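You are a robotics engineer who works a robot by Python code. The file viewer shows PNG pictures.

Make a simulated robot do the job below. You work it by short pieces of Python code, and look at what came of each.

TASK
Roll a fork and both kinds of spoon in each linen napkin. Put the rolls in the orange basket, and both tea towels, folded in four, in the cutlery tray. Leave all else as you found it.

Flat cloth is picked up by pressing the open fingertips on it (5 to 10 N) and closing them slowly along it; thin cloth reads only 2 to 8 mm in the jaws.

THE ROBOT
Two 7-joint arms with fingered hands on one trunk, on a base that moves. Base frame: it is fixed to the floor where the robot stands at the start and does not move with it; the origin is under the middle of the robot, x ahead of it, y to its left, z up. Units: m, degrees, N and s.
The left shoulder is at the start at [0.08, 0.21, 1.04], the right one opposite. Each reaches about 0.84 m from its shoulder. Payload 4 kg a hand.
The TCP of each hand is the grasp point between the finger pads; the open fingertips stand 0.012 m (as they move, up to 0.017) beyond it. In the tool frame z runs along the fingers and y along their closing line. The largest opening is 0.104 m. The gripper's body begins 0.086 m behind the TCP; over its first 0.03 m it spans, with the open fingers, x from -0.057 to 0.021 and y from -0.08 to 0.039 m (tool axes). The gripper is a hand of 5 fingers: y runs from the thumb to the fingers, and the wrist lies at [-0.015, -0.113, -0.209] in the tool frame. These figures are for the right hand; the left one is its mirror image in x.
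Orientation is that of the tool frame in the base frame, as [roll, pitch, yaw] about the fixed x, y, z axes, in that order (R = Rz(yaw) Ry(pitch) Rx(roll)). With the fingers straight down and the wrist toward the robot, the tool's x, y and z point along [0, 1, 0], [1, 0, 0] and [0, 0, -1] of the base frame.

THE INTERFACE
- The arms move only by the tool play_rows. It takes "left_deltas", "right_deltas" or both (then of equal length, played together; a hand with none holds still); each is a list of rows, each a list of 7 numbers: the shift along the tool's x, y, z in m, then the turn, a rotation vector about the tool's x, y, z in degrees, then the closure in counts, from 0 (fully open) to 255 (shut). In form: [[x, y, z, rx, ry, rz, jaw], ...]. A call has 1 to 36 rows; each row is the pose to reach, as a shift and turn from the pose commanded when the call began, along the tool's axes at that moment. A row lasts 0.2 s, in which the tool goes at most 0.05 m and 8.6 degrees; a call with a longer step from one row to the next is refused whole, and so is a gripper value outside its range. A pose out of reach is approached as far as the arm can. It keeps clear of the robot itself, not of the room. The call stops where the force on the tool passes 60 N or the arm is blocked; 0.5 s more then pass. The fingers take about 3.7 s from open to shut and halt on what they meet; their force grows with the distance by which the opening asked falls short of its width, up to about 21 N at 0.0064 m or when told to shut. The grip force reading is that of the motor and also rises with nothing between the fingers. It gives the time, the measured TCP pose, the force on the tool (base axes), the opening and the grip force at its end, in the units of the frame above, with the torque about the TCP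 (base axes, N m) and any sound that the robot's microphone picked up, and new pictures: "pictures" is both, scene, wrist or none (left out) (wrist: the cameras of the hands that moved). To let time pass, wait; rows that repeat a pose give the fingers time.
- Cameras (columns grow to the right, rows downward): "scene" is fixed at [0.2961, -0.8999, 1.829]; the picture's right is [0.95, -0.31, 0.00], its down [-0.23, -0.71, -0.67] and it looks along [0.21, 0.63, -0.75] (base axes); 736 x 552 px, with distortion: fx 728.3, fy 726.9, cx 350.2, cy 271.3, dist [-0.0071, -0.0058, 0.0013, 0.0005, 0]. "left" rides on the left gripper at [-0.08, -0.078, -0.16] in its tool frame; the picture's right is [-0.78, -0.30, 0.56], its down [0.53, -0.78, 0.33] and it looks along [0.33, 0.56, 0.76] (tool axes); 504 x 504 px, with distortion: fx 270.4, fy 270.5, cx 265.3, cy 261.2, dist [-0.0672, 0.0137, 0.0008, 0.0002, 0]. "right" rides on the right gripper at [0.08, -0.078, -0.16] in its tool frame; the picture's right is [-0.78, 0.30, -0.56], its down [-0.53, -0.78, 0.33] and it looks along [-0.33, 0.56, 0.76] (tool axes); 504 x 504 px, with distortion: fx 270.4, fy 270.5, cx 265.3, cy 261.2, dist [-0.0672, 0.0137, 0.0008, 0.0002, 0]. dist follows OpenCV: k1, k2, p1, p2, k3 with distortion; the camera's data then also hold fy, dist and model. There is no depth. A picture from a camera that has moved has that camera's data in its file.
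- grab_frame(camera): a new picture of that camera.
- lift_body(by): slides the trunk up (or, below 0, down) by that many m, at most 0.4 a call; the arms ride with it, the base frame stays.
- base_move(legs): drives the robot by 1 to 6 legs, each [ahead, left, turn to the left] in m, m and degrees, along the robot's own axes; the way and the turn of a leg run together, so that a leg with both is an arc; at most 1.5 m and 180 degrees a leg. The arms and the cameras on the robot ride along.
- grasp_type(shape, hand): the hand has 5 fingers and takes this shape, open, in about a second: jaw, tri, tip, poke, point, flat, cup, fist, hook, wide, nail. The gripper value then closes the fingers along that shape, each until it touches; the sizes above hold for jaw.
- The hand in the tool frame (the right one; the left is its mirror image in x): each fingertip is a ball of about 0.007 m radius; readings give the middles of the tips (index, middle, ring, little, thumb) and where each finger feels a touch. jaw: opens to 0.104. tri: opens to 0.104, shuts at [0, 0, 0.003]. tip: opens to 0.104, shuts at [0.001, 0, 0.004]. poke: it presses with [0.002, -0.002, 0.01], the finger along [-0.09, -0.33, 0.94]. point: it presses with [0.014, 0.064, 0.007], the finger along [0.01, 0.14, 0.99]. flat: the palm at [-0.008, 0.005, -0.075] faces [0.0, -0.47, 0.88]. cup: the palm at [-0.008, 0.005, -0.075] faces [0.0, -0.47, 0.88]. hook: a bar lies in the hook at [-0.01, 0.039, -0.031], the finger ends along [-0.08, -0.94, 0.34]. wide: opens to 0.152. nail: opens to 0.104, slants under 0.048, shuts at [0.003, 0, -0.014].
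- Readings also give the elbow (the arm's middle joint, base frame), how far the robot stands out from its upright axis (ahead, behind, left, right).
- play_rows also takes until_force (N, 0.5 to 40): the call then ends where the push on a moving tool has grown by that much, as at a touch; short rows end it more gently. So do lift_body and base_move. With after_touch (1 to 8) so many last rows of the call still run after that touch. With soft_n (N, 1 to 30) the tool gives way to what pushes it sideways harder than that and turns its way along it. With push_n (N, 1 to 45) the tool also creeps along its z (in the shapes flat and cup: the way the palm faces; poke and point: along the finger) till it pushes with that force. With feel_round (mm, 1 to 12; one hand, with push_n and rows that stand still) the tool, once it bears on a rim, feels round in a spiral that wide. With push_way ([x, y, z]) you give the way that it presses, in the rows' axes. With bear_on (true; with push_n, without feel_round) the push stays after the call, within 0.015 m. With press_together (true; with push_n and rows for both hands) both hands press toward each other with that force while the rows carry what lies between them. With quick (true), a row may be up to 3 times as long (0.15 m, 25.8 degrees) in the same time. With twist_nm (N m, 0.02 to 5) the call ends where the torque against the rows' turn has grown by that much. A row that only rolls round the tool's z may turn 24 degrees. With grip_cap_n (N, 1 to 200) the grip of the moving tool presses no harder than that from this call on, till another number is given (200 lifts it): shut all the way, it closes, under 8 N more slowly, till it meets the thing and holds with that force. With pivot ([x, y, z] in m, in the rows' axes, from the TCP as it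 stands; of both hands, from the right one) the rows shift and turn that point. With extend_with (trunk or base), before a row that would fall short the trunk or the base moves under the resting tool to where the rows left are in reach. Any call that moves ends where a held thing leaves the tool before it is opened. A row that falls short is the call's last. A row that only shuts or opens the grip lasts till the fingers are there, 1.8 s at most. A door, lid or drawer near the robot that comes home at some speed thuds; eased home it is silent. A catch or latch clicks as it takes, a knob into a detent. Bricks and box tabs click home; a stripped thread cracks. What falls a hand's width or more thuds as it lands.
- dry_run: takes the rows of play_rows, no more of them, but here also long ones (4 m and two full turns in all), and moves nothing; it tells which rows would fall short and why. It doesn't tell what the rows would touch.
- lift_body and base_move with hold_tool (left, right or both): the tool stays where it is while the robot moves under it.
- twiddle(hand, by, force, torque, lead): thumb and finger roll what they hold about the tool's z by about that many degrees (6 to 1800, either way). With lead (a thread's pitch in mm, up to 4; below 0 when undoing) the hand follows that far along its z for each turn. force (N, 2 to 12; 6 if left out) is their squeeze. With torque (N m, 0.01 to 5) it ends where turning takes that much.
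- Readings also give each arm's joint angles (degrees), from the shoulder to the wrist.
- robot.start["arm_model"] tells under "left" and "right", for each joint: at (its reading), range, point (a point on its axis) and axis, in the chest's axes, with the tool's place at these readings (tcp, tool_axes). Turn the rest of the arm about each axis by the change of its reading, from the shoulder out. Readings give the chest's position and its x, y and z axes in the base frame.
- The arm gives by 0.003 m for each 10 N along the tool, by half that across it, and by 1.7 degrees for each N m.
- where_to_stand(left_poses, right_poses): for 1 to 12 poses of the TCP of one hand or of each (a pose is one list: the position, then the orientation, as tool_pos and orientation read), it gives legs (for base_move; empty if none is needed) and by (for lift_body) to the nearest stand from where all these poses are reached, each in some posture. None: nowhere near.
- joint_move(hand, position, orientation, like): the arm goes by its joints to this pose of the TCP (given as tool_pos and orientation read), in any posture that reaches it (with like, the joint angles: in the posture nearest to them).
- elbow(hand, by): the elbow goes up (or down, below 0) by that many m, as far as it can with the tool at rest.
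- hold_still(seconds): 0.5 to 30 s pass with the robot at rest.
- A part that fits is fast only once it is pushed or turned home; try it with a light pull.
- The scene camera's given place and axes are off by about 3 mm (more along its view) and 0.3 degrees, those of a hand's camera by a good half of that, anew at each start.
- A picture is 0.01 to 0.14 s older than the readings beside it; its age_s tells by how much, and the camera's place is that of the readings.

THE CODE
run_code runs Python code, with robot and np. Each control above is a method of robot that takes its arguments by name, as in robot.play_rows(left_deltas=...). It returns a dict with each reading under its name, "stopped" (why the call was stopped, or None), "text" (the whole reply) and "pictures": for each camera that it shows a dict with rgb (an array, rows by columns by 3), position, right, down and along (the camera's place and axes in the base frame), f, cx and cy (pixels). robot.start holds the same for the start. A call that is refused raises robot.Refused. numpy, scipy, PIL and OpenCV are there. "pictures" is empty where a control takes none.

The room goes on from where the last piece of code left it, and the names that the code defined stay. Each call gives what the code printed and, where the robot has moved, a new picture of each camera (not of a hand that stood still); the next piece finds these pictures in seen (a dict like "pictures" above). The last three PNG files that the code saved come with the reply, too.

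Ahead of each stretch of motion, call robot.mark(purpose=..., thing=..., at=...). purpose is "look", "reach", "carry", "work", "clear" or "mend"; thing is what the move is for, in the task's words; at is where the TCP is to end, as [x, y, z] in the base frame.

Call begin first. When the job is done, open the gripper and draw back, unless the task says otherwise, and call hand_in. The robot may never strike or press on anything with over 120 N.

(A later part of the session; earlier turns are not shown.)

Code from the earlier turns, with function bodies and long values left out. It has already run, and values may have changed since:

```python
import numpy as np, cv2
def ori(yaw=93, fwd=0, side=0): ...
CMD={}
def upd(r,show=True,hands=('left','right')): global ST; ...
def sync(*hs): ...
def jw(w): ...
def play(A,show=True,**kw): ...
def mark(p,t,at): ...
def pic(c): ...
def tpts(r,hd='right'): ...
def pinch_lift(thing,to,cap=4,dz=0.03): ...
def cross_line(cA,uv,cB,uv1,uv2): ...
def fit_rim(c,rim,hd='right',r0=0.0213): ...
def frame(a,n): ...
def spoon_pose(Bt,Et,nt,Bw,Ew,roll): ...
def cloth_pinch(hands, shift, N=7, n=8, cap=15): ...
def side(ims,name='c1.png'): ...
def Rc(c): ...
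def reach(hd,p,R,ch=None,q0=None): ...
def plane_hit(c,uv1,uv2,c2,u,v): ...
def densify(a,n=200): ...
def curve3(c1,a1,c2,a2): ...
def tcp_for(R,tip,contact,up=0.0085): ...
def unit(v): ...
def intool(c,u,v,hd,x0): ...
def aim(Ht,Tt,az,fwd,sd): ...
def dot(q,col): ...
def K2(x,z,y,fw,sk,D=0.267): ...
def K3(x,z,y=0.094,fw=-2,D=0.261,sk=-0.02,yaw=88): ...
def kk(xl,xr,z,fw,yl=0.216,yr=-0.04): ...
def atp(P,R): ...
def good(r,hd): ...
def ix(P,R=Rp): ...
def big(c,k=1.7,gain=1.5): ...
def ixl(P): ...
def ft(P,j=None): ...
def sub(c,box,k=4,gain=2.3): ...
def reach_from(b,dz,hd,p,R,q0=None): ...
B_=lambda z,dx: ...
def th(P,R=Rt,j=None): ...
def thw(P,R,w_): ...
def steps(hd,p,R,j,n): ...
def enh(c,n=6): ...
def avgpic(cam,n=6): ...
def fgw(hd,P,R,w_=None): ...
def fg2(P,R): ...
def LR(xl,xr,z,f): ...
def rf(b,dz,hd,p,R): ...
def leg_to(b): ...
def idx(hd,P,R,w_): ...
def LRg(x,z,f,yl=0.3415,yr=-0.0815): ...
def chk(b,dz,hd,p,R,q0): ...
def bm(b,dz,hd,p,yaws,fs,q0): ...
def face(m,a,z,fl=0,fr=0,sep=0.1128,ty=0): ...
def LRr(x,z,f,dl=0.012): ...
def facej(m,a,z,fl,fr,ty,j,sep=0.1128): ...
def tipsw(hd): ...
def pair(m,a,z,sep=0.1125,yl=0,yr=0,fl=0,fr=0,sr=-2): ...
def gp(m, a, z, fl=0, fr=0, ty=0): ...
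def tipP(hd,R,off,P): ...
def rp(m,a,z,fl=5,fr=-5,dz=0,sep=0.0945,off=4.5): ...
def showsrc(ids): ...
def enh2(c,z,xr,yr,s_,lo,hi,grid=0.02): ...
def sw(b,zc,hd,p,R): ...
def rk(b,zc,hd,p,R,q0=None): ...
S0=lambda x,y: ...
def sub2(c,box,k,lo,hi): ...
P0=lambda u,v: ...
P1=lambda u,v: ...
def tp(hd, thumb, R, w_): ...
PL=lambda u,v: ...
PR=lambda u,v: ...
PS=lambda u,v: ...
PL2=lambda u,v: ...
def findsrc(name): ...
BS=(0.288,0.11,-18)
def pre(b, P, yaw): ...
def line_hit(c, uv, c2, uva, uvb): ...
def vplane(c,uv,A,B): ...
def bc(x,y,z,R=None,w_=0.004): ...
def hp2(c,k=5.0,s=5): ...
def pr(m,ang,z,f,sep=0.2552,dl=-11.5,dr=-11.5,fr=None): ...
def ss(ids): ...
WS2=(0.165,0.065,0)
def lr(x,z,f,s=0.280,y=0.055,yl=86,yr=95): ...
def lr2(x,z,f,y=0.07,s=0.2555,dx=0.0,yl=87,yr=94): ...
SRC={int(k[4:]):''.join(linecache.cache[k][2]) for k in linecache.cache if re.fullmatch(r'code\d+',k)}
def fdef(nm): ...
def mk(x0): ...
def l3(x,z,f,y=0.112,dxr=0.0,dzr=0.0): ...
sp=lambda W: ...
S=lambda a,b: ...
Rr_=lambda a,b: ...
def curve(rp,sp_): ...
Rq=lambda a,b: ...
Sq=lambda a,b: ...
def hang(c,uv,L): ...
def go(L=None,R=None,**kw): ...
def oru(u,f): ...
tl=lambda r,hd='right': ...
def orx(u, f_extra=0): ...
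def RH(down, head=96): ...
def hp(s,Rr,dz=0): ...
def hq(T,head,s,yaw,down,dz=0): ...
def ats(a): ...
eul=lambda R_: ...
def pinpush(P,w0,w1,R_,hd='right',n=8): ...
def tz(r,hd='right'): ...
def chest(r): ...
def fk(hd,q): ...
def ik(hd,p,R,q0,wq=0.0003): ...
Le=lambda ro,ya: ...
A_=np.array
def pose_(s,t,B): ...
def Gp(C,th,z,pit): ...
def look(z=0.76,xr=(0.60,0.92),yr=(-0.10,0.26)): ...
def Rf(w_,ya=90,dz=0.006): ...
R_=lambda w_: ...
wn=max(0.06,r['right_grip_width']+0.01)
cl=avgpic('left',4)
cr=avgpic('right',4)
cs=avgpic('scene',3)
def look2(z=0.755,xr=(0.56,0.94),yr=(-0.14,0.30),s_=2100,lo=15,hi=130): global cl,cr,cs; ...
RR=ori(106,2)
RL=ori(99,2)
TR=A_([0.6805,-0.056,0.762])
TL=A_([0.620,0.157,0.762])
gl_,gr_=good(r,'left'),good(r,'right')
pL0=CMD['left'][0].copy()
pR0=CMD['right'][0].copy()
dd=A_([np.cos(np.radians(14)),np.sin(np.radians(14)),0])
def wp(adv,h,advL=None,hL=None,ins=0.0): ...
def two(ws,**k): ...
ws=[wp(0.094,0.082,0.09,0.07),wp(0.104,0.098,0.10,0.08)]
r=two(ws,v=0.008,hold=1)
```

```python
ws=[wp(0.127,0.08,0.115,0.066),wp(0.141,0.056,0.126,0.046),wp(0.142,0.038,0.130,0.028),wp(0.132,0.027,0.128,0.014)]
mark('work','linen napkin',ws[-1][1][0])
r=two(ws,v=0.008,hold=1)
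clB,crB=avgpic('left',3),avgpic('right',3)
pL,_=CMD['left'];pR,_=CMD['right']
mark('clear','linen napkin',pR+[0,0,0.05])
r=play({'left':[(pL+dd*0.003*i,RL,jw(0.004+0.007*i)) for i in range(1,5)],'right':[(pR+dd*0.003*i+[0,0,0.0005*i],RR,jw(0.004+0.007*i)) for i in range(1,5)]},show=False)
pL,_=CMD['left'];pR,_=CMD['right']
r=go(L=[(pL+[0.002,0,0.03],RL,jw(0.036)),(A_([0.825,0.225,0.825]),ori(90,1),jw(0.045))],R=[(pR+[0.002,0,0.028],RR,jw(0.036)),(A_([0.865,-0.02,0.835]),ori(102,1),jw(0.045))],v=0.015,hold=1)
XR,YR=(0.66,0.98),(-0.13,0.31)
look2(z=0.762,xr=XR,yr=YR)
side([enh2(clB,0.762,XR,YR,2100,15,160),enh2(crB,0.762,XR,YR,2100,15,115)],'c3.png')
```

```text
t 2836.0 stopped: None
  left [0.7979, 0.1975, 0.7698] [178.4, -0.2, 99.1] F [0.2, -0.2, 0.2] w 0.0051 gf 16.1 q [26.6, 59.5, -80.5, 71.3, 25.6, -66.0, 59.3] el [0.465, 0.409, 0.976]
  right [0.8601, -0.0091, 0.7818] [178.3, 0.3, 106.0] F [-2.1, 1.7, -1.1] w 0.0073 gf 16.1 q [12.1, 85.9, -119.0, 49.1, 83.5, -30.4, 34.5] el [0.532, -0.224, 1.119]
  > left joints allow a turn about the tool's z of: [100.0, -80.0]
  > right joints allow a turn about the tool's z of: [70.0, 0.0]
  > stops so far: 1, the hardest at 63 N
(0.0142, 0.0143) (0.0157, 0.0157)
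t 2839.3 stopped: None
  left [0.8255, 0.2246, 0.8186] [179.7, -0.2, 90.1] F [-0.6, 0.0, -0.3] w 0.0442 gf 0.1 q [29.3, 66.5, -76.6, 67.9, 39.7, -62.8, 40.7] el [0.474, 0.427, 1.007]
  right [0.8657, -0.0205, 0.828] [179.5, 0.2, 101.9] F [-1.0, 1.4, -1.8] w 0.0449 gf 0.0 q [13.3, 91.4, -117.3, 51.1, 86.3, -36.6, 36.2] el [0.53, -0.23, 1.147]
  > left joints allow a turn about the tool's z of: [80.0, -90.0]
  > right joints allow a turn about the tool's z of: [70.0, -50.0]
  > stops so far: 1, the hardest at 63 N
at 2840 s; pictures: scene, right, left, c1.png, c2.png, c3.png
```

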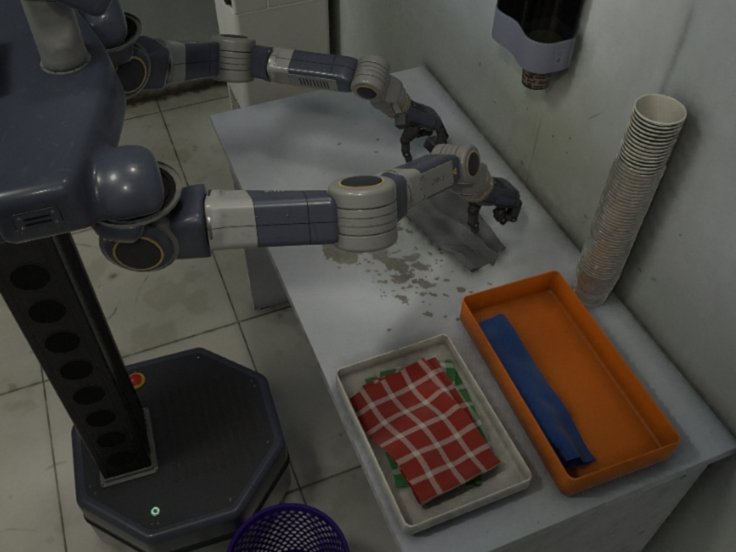

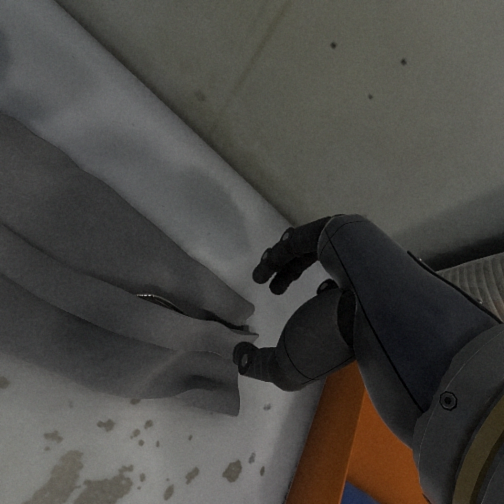

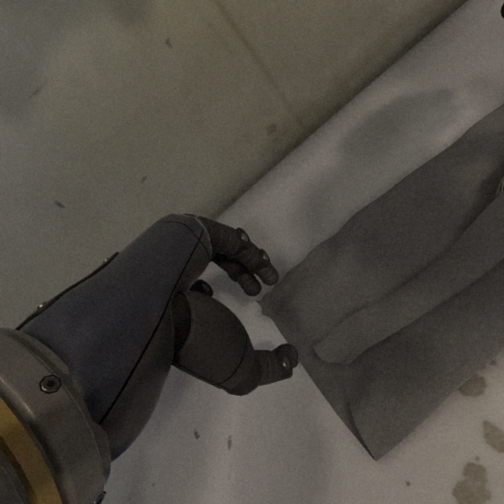

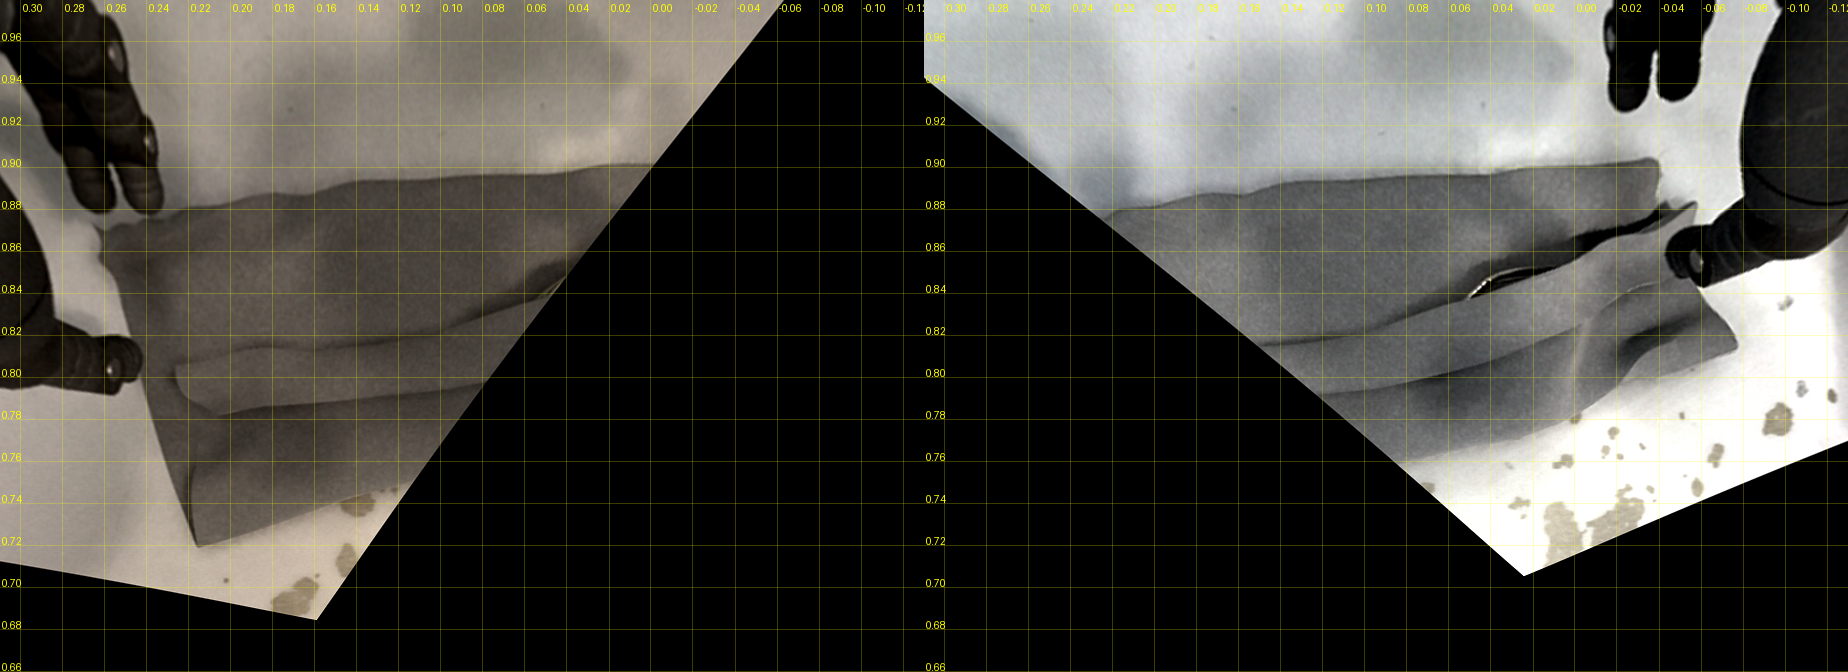

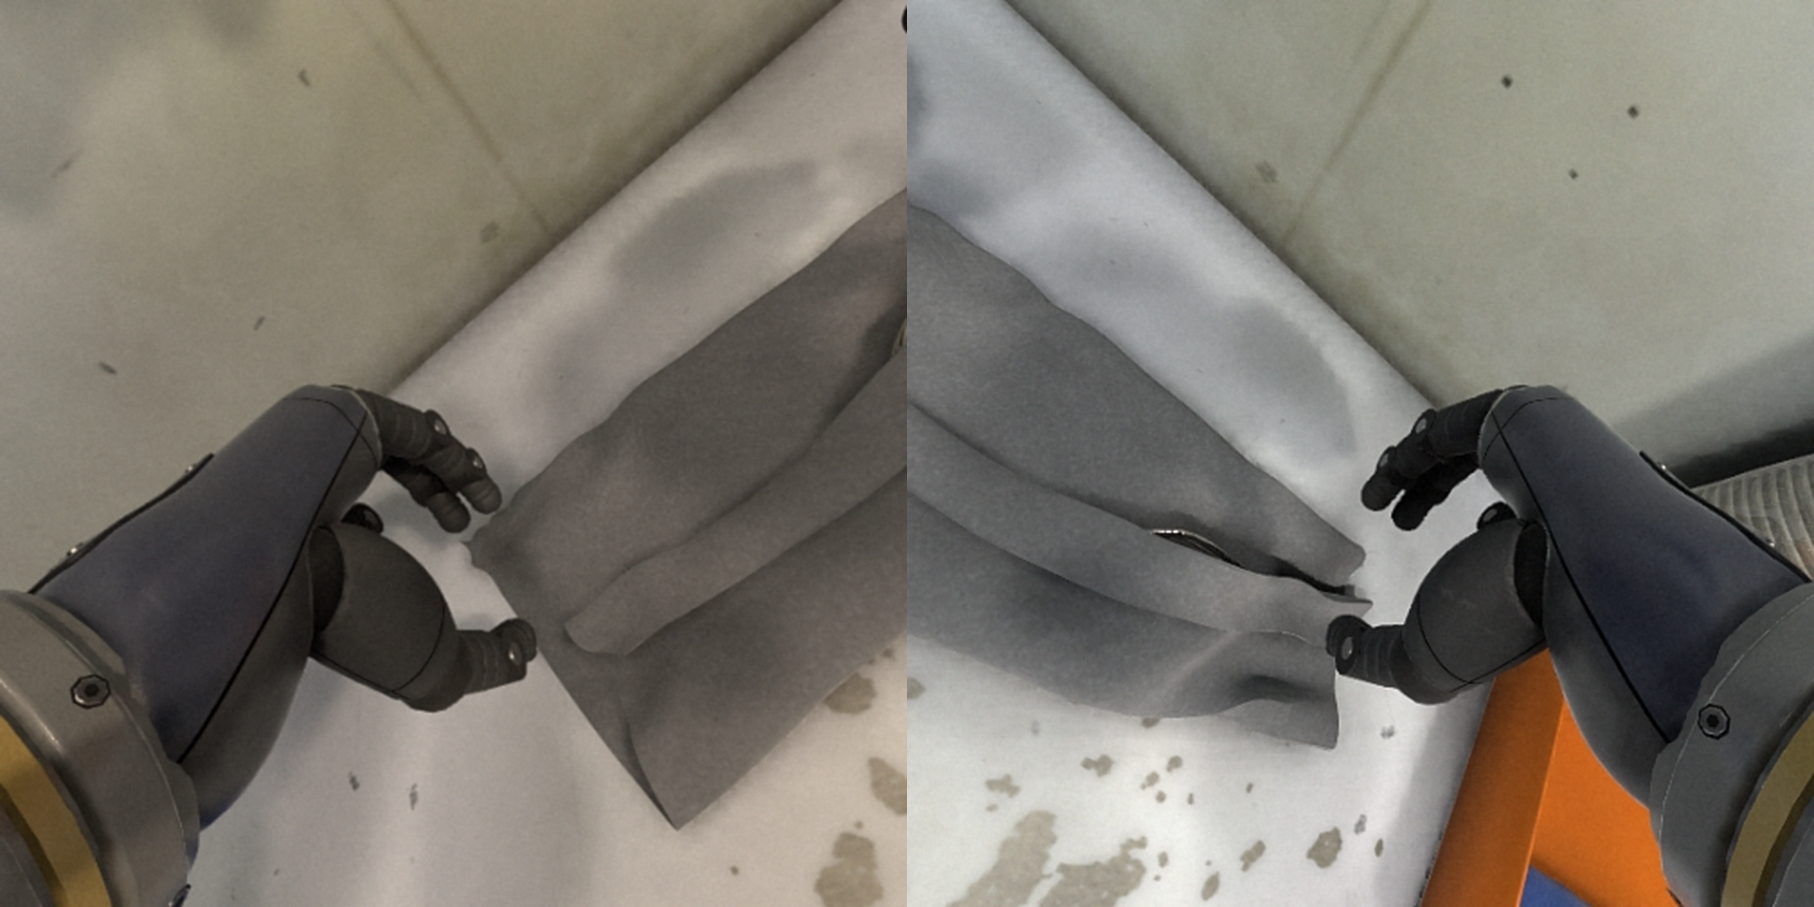

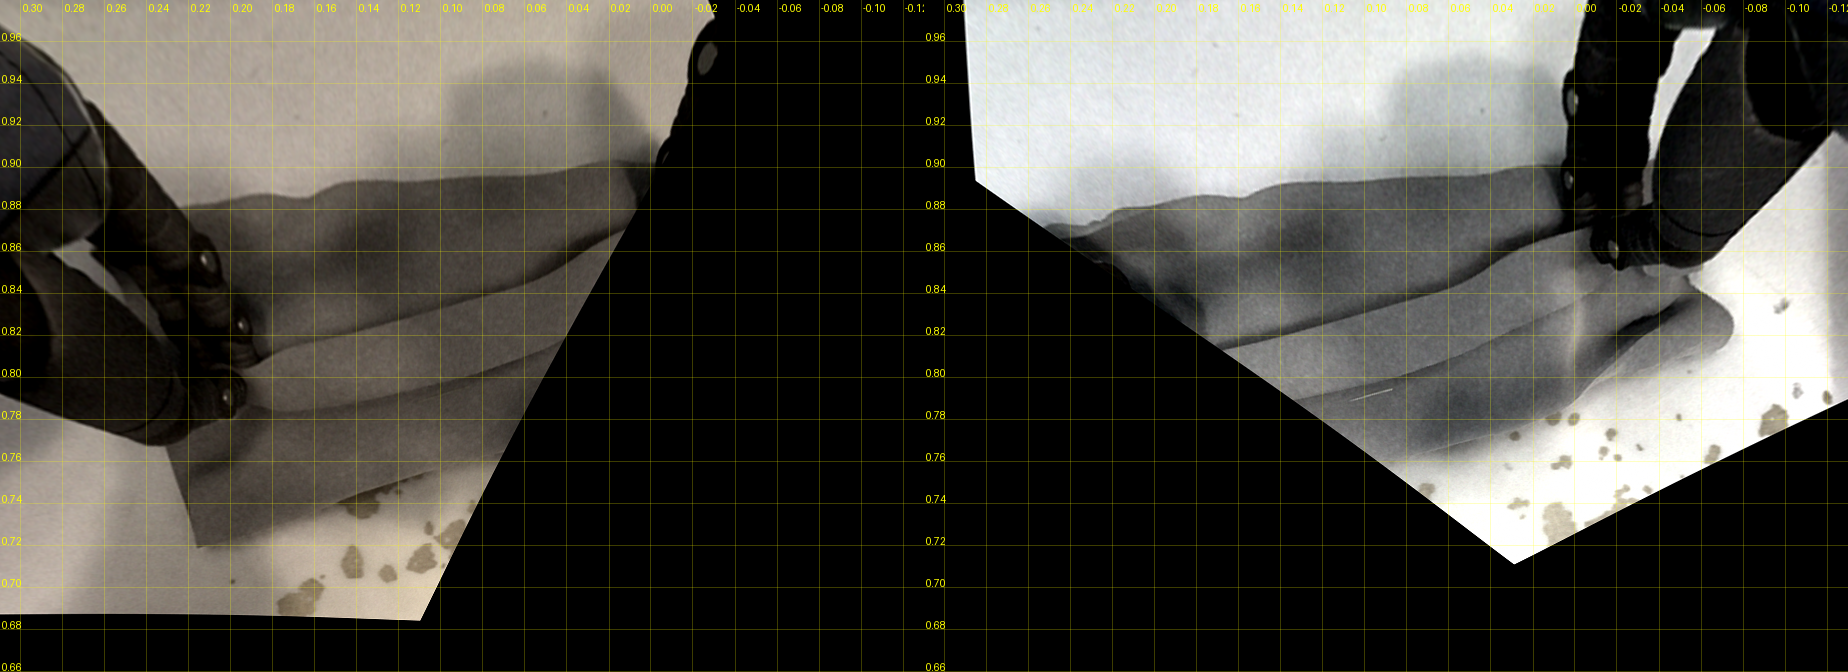

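```python
RR=ori(100,0.5);RL=ori(93,0.5)
TR=A_([0.8725,-0.011,0.763]);TL=A_([0.848,0.222,0.763])
mark('reach','linen napkin',thw(TR,RR,0.045)[0])
r=robot.base_move(legs=[leg_to(BS)],hold_tool='both');upd(r);sync()
Lw=[thw(TL+[0,0,0.025],RL,0.045),thw(TL+[0,0,0.002],RL,0.045)];Rw=[thw(TR+[0.002,0,0.03],RR,0.045),thw(TR+[0,0,0.002],RR,0.045)]
d_=go(L=Lw,R=Rw,v=0.015,dry=True)
if 'every row' in d_['text']:
    r=go(L=Lw,R=Rw,v=0.015,show=False)
    mark('work','linen napkin',TR+[0.007,0,0])
    r=cloth_pinch(['left','right'],{'left':RL.apply([0,-0.0225,0])*[1,1,0],'right':RR.apply([0,-0.0225,0])*[1,1,0]},N=10,n=11,cap=16)
    gl_,gr_=good(r,'left'),good(r,'right');print(gl_,gr_)
    sync();pL0=CMD['left'][0].copy();pR0=CMD['right'][0].copy();print(pL0,pR0)
    dd=-A_([np.cos(np.radians(8)),np.sin(np.radians(8)),0])
    RR=ori(100,2);RL=ori(93,2)
    if min(gl_[0],gr_[0])>=0.0135:
        ws=[wp(0.003,0.018),wp(0.014,0.04,0.022,0.044),wp(0.03,0.056,0.048,0.066)]
        mark('work','linen napkin',ws[-1][1][0])
        r=two(ws,v=0.008,hold=1)
look2(z=0.762,xr=XR,yr=YR)
side([sub2(cs,(380,130,560,310),5,0,190)],'c3.png')
```

```text
t 2843.4 stopped: None
  left [0.8263, 0.2255, 0.8184] [179.6, 0.1, 89.8] F [-2.1, -1.2, -1.2] w 0.0442 gf 0.1 q [71.3, 54.3, -91.1, 112.5, 25.5, -80.2, 55.0] el [0.559, 0.491, 0.954]
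  right [0.8667, -0.0198, 0.8279] [179.7, 0.3, 101.8] F [-1.5, 1.1, -1.2] w 0.0449 gf 0.0 q [5.5, 96.1, -119.5, 70.4, 75.2, -35.6, 51.0] el [0.566, -0.25, 1.171]
  > stops so far: 1, the hardest at 63 N
8 rows; every row is in reach
left fingertips at the last pose, as now bent (base frame): [[0.906, 0.215, 0.765], [0.906, 0.233, 0.765], [0.868, 0.247, 0.824], [0.867, 0.258, 0.831], [0.847, 0.221, 0.765]]
right fingertips at the last pose, as now bent (base frame): [[0.928, 0.007, 0.765], [0.932, -0.01, 0.765], [0.898, -0.033, 0.824], [0.899, -0.044, 0.83], [0.872, -0.012, 0.765]]
t 2847.3 stopped: None
  left [0.8769, 0.222, 0.762] [179.4, 0.1, 93.1] F [-0.4, 1.2, 11.8] w 0.0447 gf 0.0 q [64.3, 50.9, -90.7, 96.3, 20.5, -70.8, 56.4] el [0.575, 0.466, 0.94]
  right [0.9007, -0.0064, 0.7623] [179.5, -0.3, 100.0] F [-1.6, 0.2, 10.8] w 0.0451 gf 0.1 q [-2.6, 84.7, -120.1, 52.8, 75.5, -31.6, 46.4] el [0.584, -0.212, 1.111]
  > left_mean force: [-0.76, 0.81, 5.08]
  > left_touch: [-, -, -, -, [-0.0029, -0.0326, 0.0114]]
  > right_mean force: [-1.47, 0.4, 4.43]
  > right_touch: [-, -, -, -, [0.0045, -0.0331, 0.0119]]
  > left joints allow a turn about the tool's z of: [190.0, -140.0]
  > right joints allow a turn about the tool's z of: [70.0, 0.0]
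  > stops so far: 1, the hardest at 63 N
t 2850.6 stopped: None
  left [0.8568, 0.2215, 0.7614] [178.5, 0.1, 93.2] F [2.1, -0.2, 10.8] w 0.0066 gf 15.8 q [68.1, 48.6, -93.7, 101.1, 16.8, -72.2, 57.7] el [0.558, 0.47, 0.931]
  right [0.8821, -0.0099, 0.7607] [178.5, -0.4, 99.9] F [2.4, 2.7, 11.0] w 0.0099 gf 16.0 q [0.5, 86.0, -121.6, 60.3, 67.0, -31.0, 56.2] el [0.579, -0.227, 1.118]
  > left_mean force: [2.36, -0.29, 11.19]
  > left_touch: [[-0.0078, 0.0115, 0.0126], -, -, -, -]
  > right_mean force: [2.34, 2.59, 11.06]
  > right_touch: [[0.0077, 0.0124, 0.0112], -, -, -, -]
  > left joints allow a turn about the tool's z of: [200.0, -70.0]
  > right joints allow a turn about the tool's z of: [80.0, -10.0]
  > stops so far: 1, the hardest at 63 N
left [[-0.0083, 0.0112, 0.0038], [0.01, 0.0082, 0.0022], [0.0253, -0.0041, -0.0659], [0.0366, -0.0056, -0.0704], [-0.0021, -0.004, 0.0007]]
right [[0.0078, 0.0106, 0.0034], [-0.0088, 0.0103, 0.0027], [-0.0246, -0.0039, -0.0645], [-0.0373, -0.0061, -0.0698], [0.0012, -0.0043, 0.0001]]
(0.0167, 0.0167) (0.0166, 0.0166)
[0.8568 0.2215 0.7614] [ 0.8821 -0.0099  0.7607]
t 2853.6 stopped: None
  left [0.8083, 0.2145, 0.8228] [179.3, 0.0, 92.7] F [0.0, 0.7, 0.0] w 0.0062 gf 15.4 q [69.5, 51.4, -90.9, 116.2, 21.0, -86.3, 59.1] el [0.559, 0.48, 0.941]
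  right [0.8498, -0.014, 0.8118] [179.2, 0.2, 100.0] F [-1.2, 1.0, -1.9] w 0.0059 gf 15.8 q [6.2, 94.2, -119.4, 74.6, 65.7, -37.1, 61.2] el [0.565, -0.254, 1.16]
  > left joints allow a turn about the tool's z of: [230.0, -40.0]
  > right joints allow a turn about the tool's z of: [110.0, -10.0]
  > stops so far: 1, the hardest at 63 N
(0.0151, 0.0151) (0.0168, 0.0168)
at 2854 s; pictures: scene, right, left, c1.png, c2.png, c3.png
```

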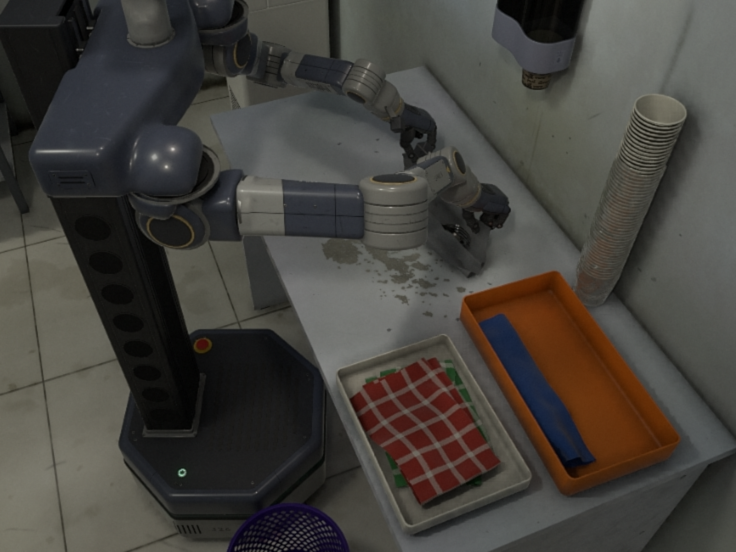

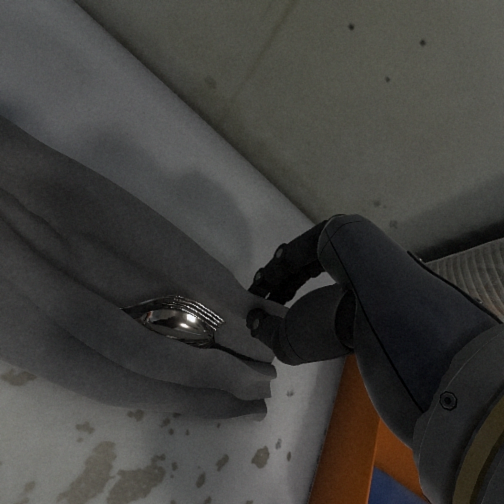

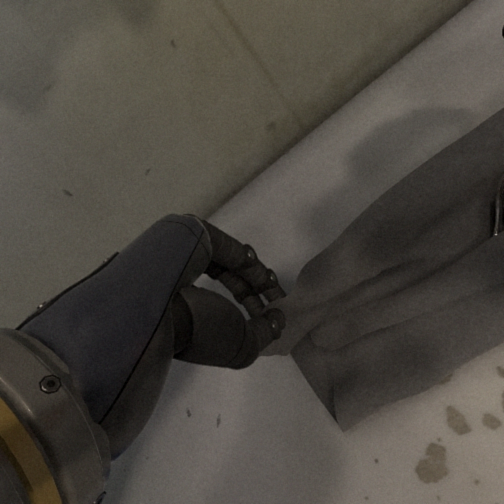

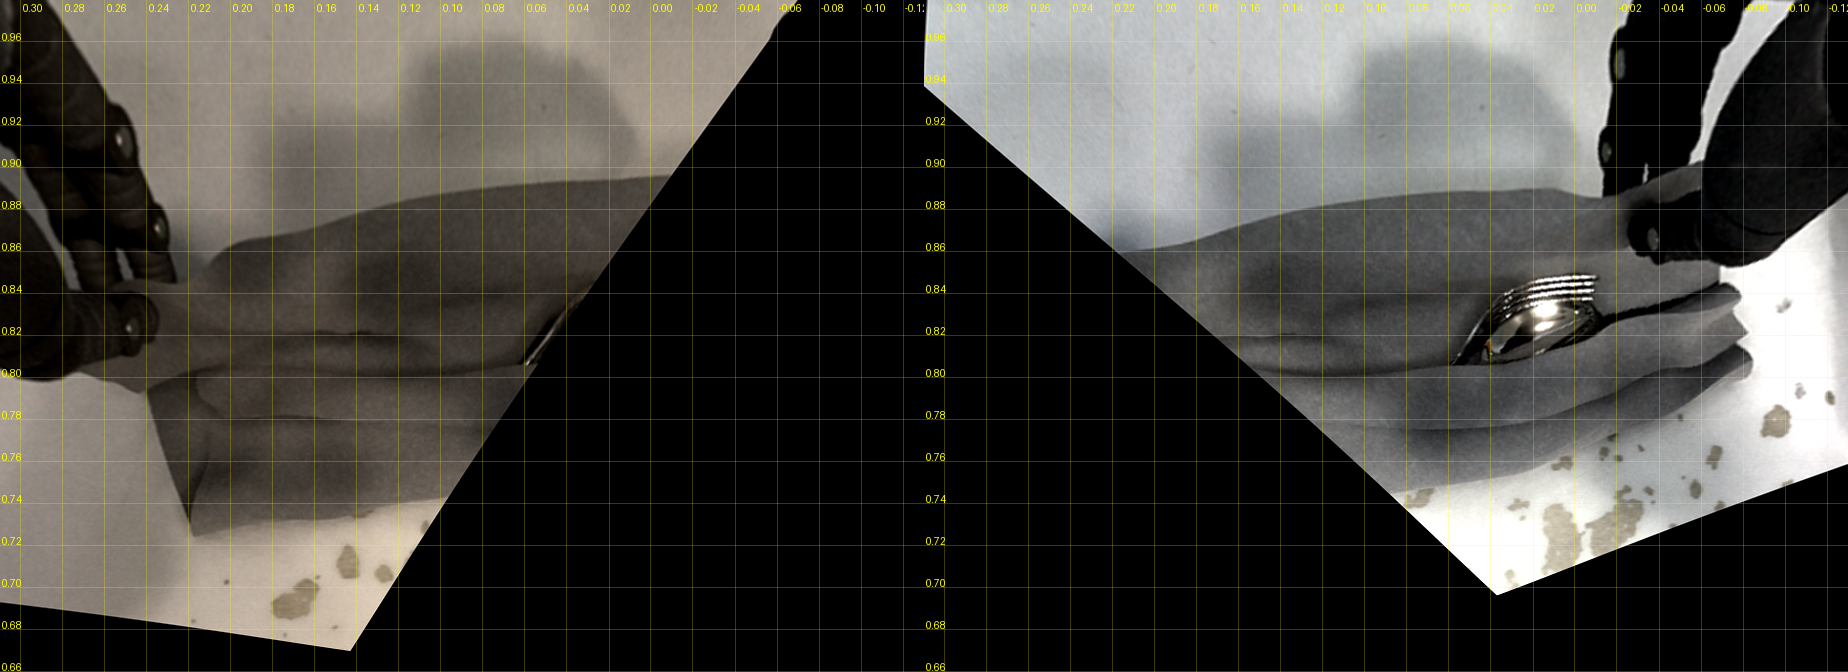

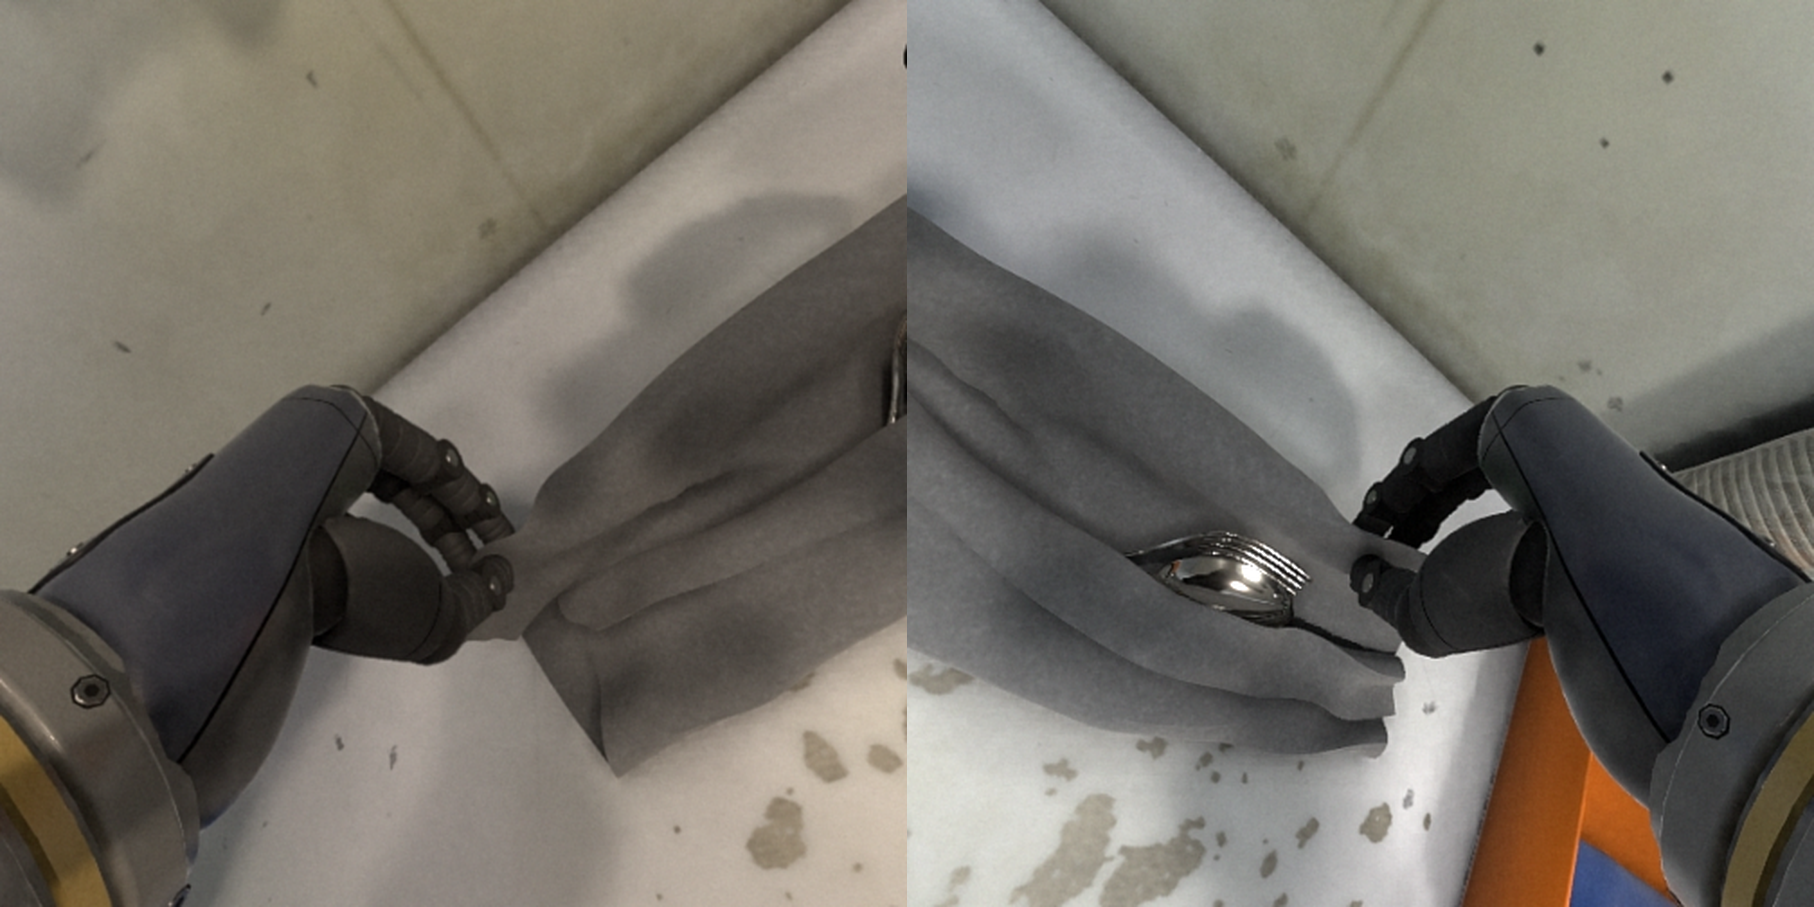

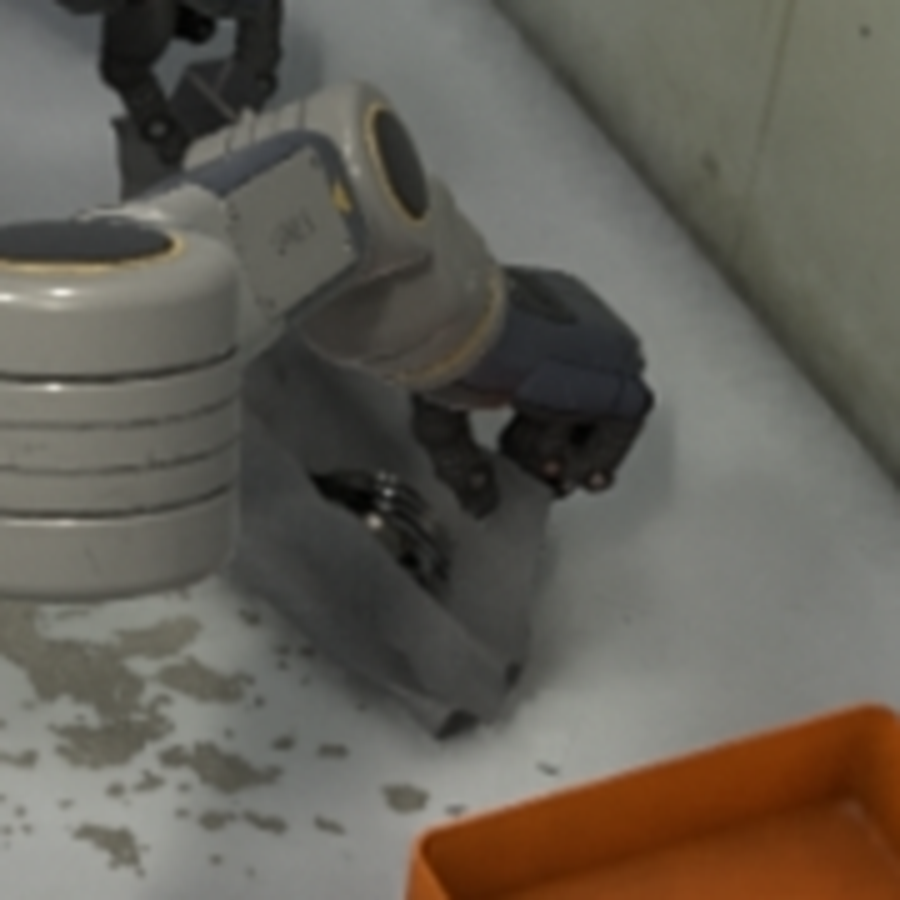

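```python
cr=avgpic('right',8);cl=avgpic('left',8)
side([sub2(cr,(0,230,300,440),5,25,120)],'c1.png')
side([enh2(hp2(cl),0.765,(0.70,0.92),(-0.10,0.28),2400,0,255),enh2(hp2(cr),0.765,(0.70,0.92),(-0.10,0.28),2400,0,255)],'c2.png')
```

```text
at 2855 s; pictures: c1.png, c2.png
```

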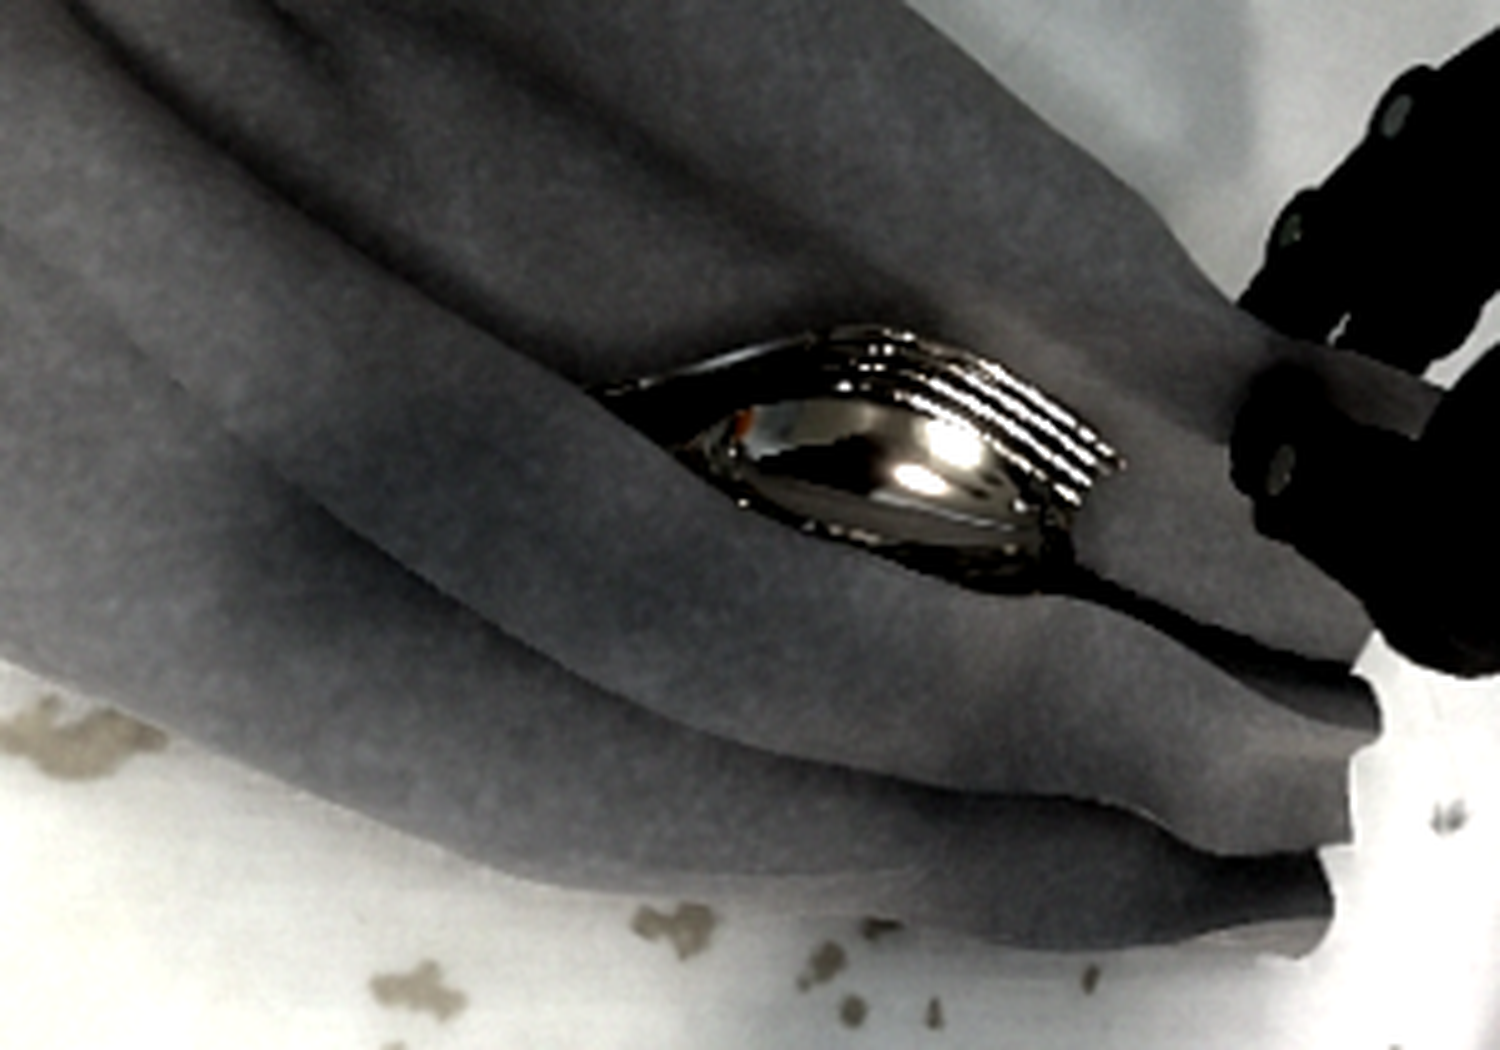

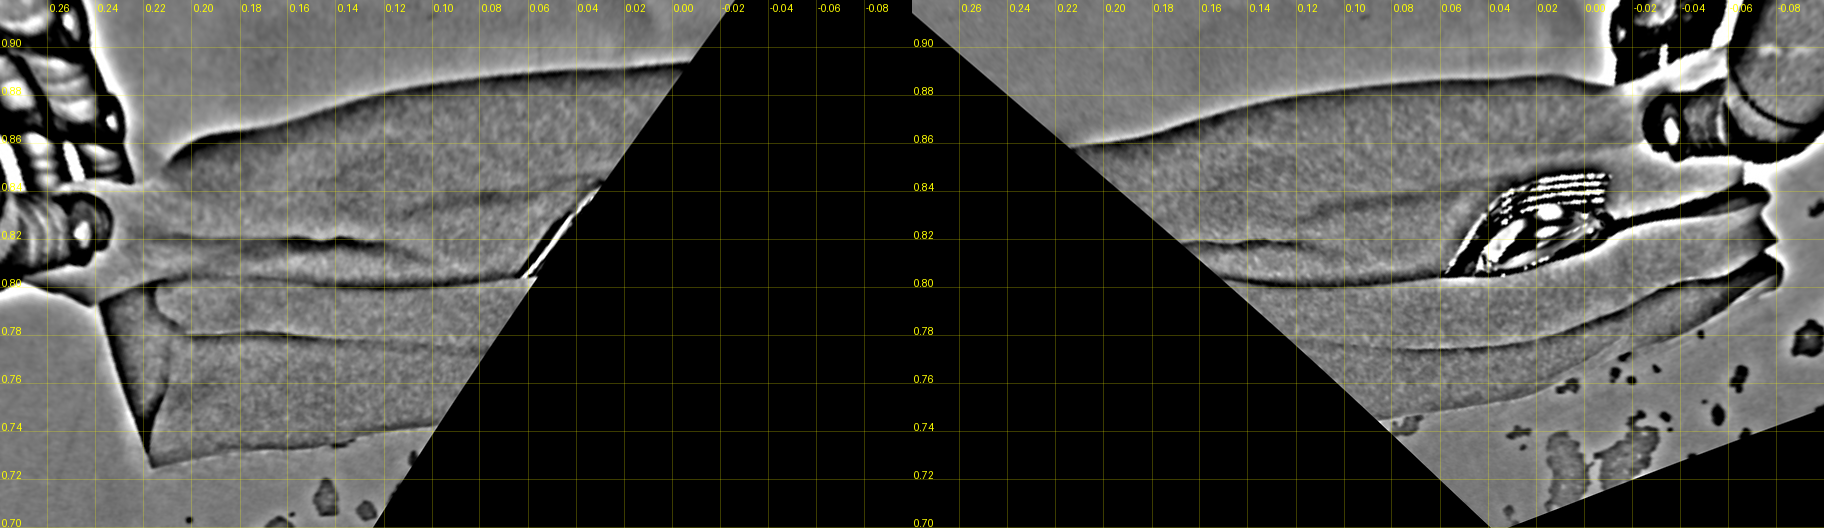

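```python
mark('work','linen napkin',wp(0.06,0.094)[1][0])
r=two([wp(0.045,0.076,0.06,0.078)],v=0.007,hold=1)
crB=avgpic('right',4);csB=avgpic('scene',3)
r=two([wp(0.06,0.094,0.074,0.09)],v=0.007,hold=1)
XR,YR=(0.64,0.96),(-0.13,0.31)
look2(z=0.765,xr=XR,yr=YR)
side([sub2(crB,(20,230,300,440),3,25,120),sub2(cr,(20,230,300,440),3,25,120)],'c2.png')
side([sub2(csB,(380,150,540,310),5,0,170),sub2(cs,(380,150,540,310),5,0,170)],'c3.png')
```

```text
t 2856.5 stopped: None
  left [0.7966, 0.2132, 0.8356] [179.3, 0.0, 92.7] F [-1.8, 0.1, -1.0] w 0.0062 gf 16.2 q [69.6, 51.6, -90.2, 119.3, 21.5, -89.3, 59.7] el [0.559, 0.481, 0.943]
  right [0.8359, -0.0162, 0.8319] [178.8, 0.4, 100.0] F [-1.1, 1.2, -2.7] w 0.0059 gf 15.7 q [8.2, 97.6, -118.8, 80.0, 65.0, -38.6, 64.0] el [0.558, -0.262, 1.179]
  > left joints allow a turn about the tool's z of: [230.0, -30.0]
  > right joints allow a turn about the tool's z of: [120.0, -10.0]
  > stops so far: 1, the hardest at 63 N
(0.0151, 0.0151) (0.0168, 0.0168)
t 2858.2 stopped: None
  left [0.7827, 0.2114, 0.8475] [179.3, 0.0, 92.6] F [-1.3, 0.1, 0.2] w 0.0062 gf 15.2 q [69.3, 51.8, -89.3, 122.6, 22.0, -92.8, 60.4] el [0.56, 0.48, 0.944]
  right [0.8211, -0.019, 0.8494] [178.8, 0.4, 100.0] F [-1.4, 2.1, -2.0] w 0.0059 gf 16.2 q [10.7, 100.3, -117.3, 84.8, 65.0, -40.5, 65.3] el [0.549, -0.272, 1.192]
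  > left joints allow a turn about the tool's z of: [240.0, -30.0]
  > right joints allow a turn about the tool's z of: [130.0, -20.0]
  > stops so far: 1, the hardest at 63 N
(0.0151, 0.0151) (0.0168, 0.0168)
at 2858 s; pictures: scene, right, left, c1.png, c2.png, c3.png
```

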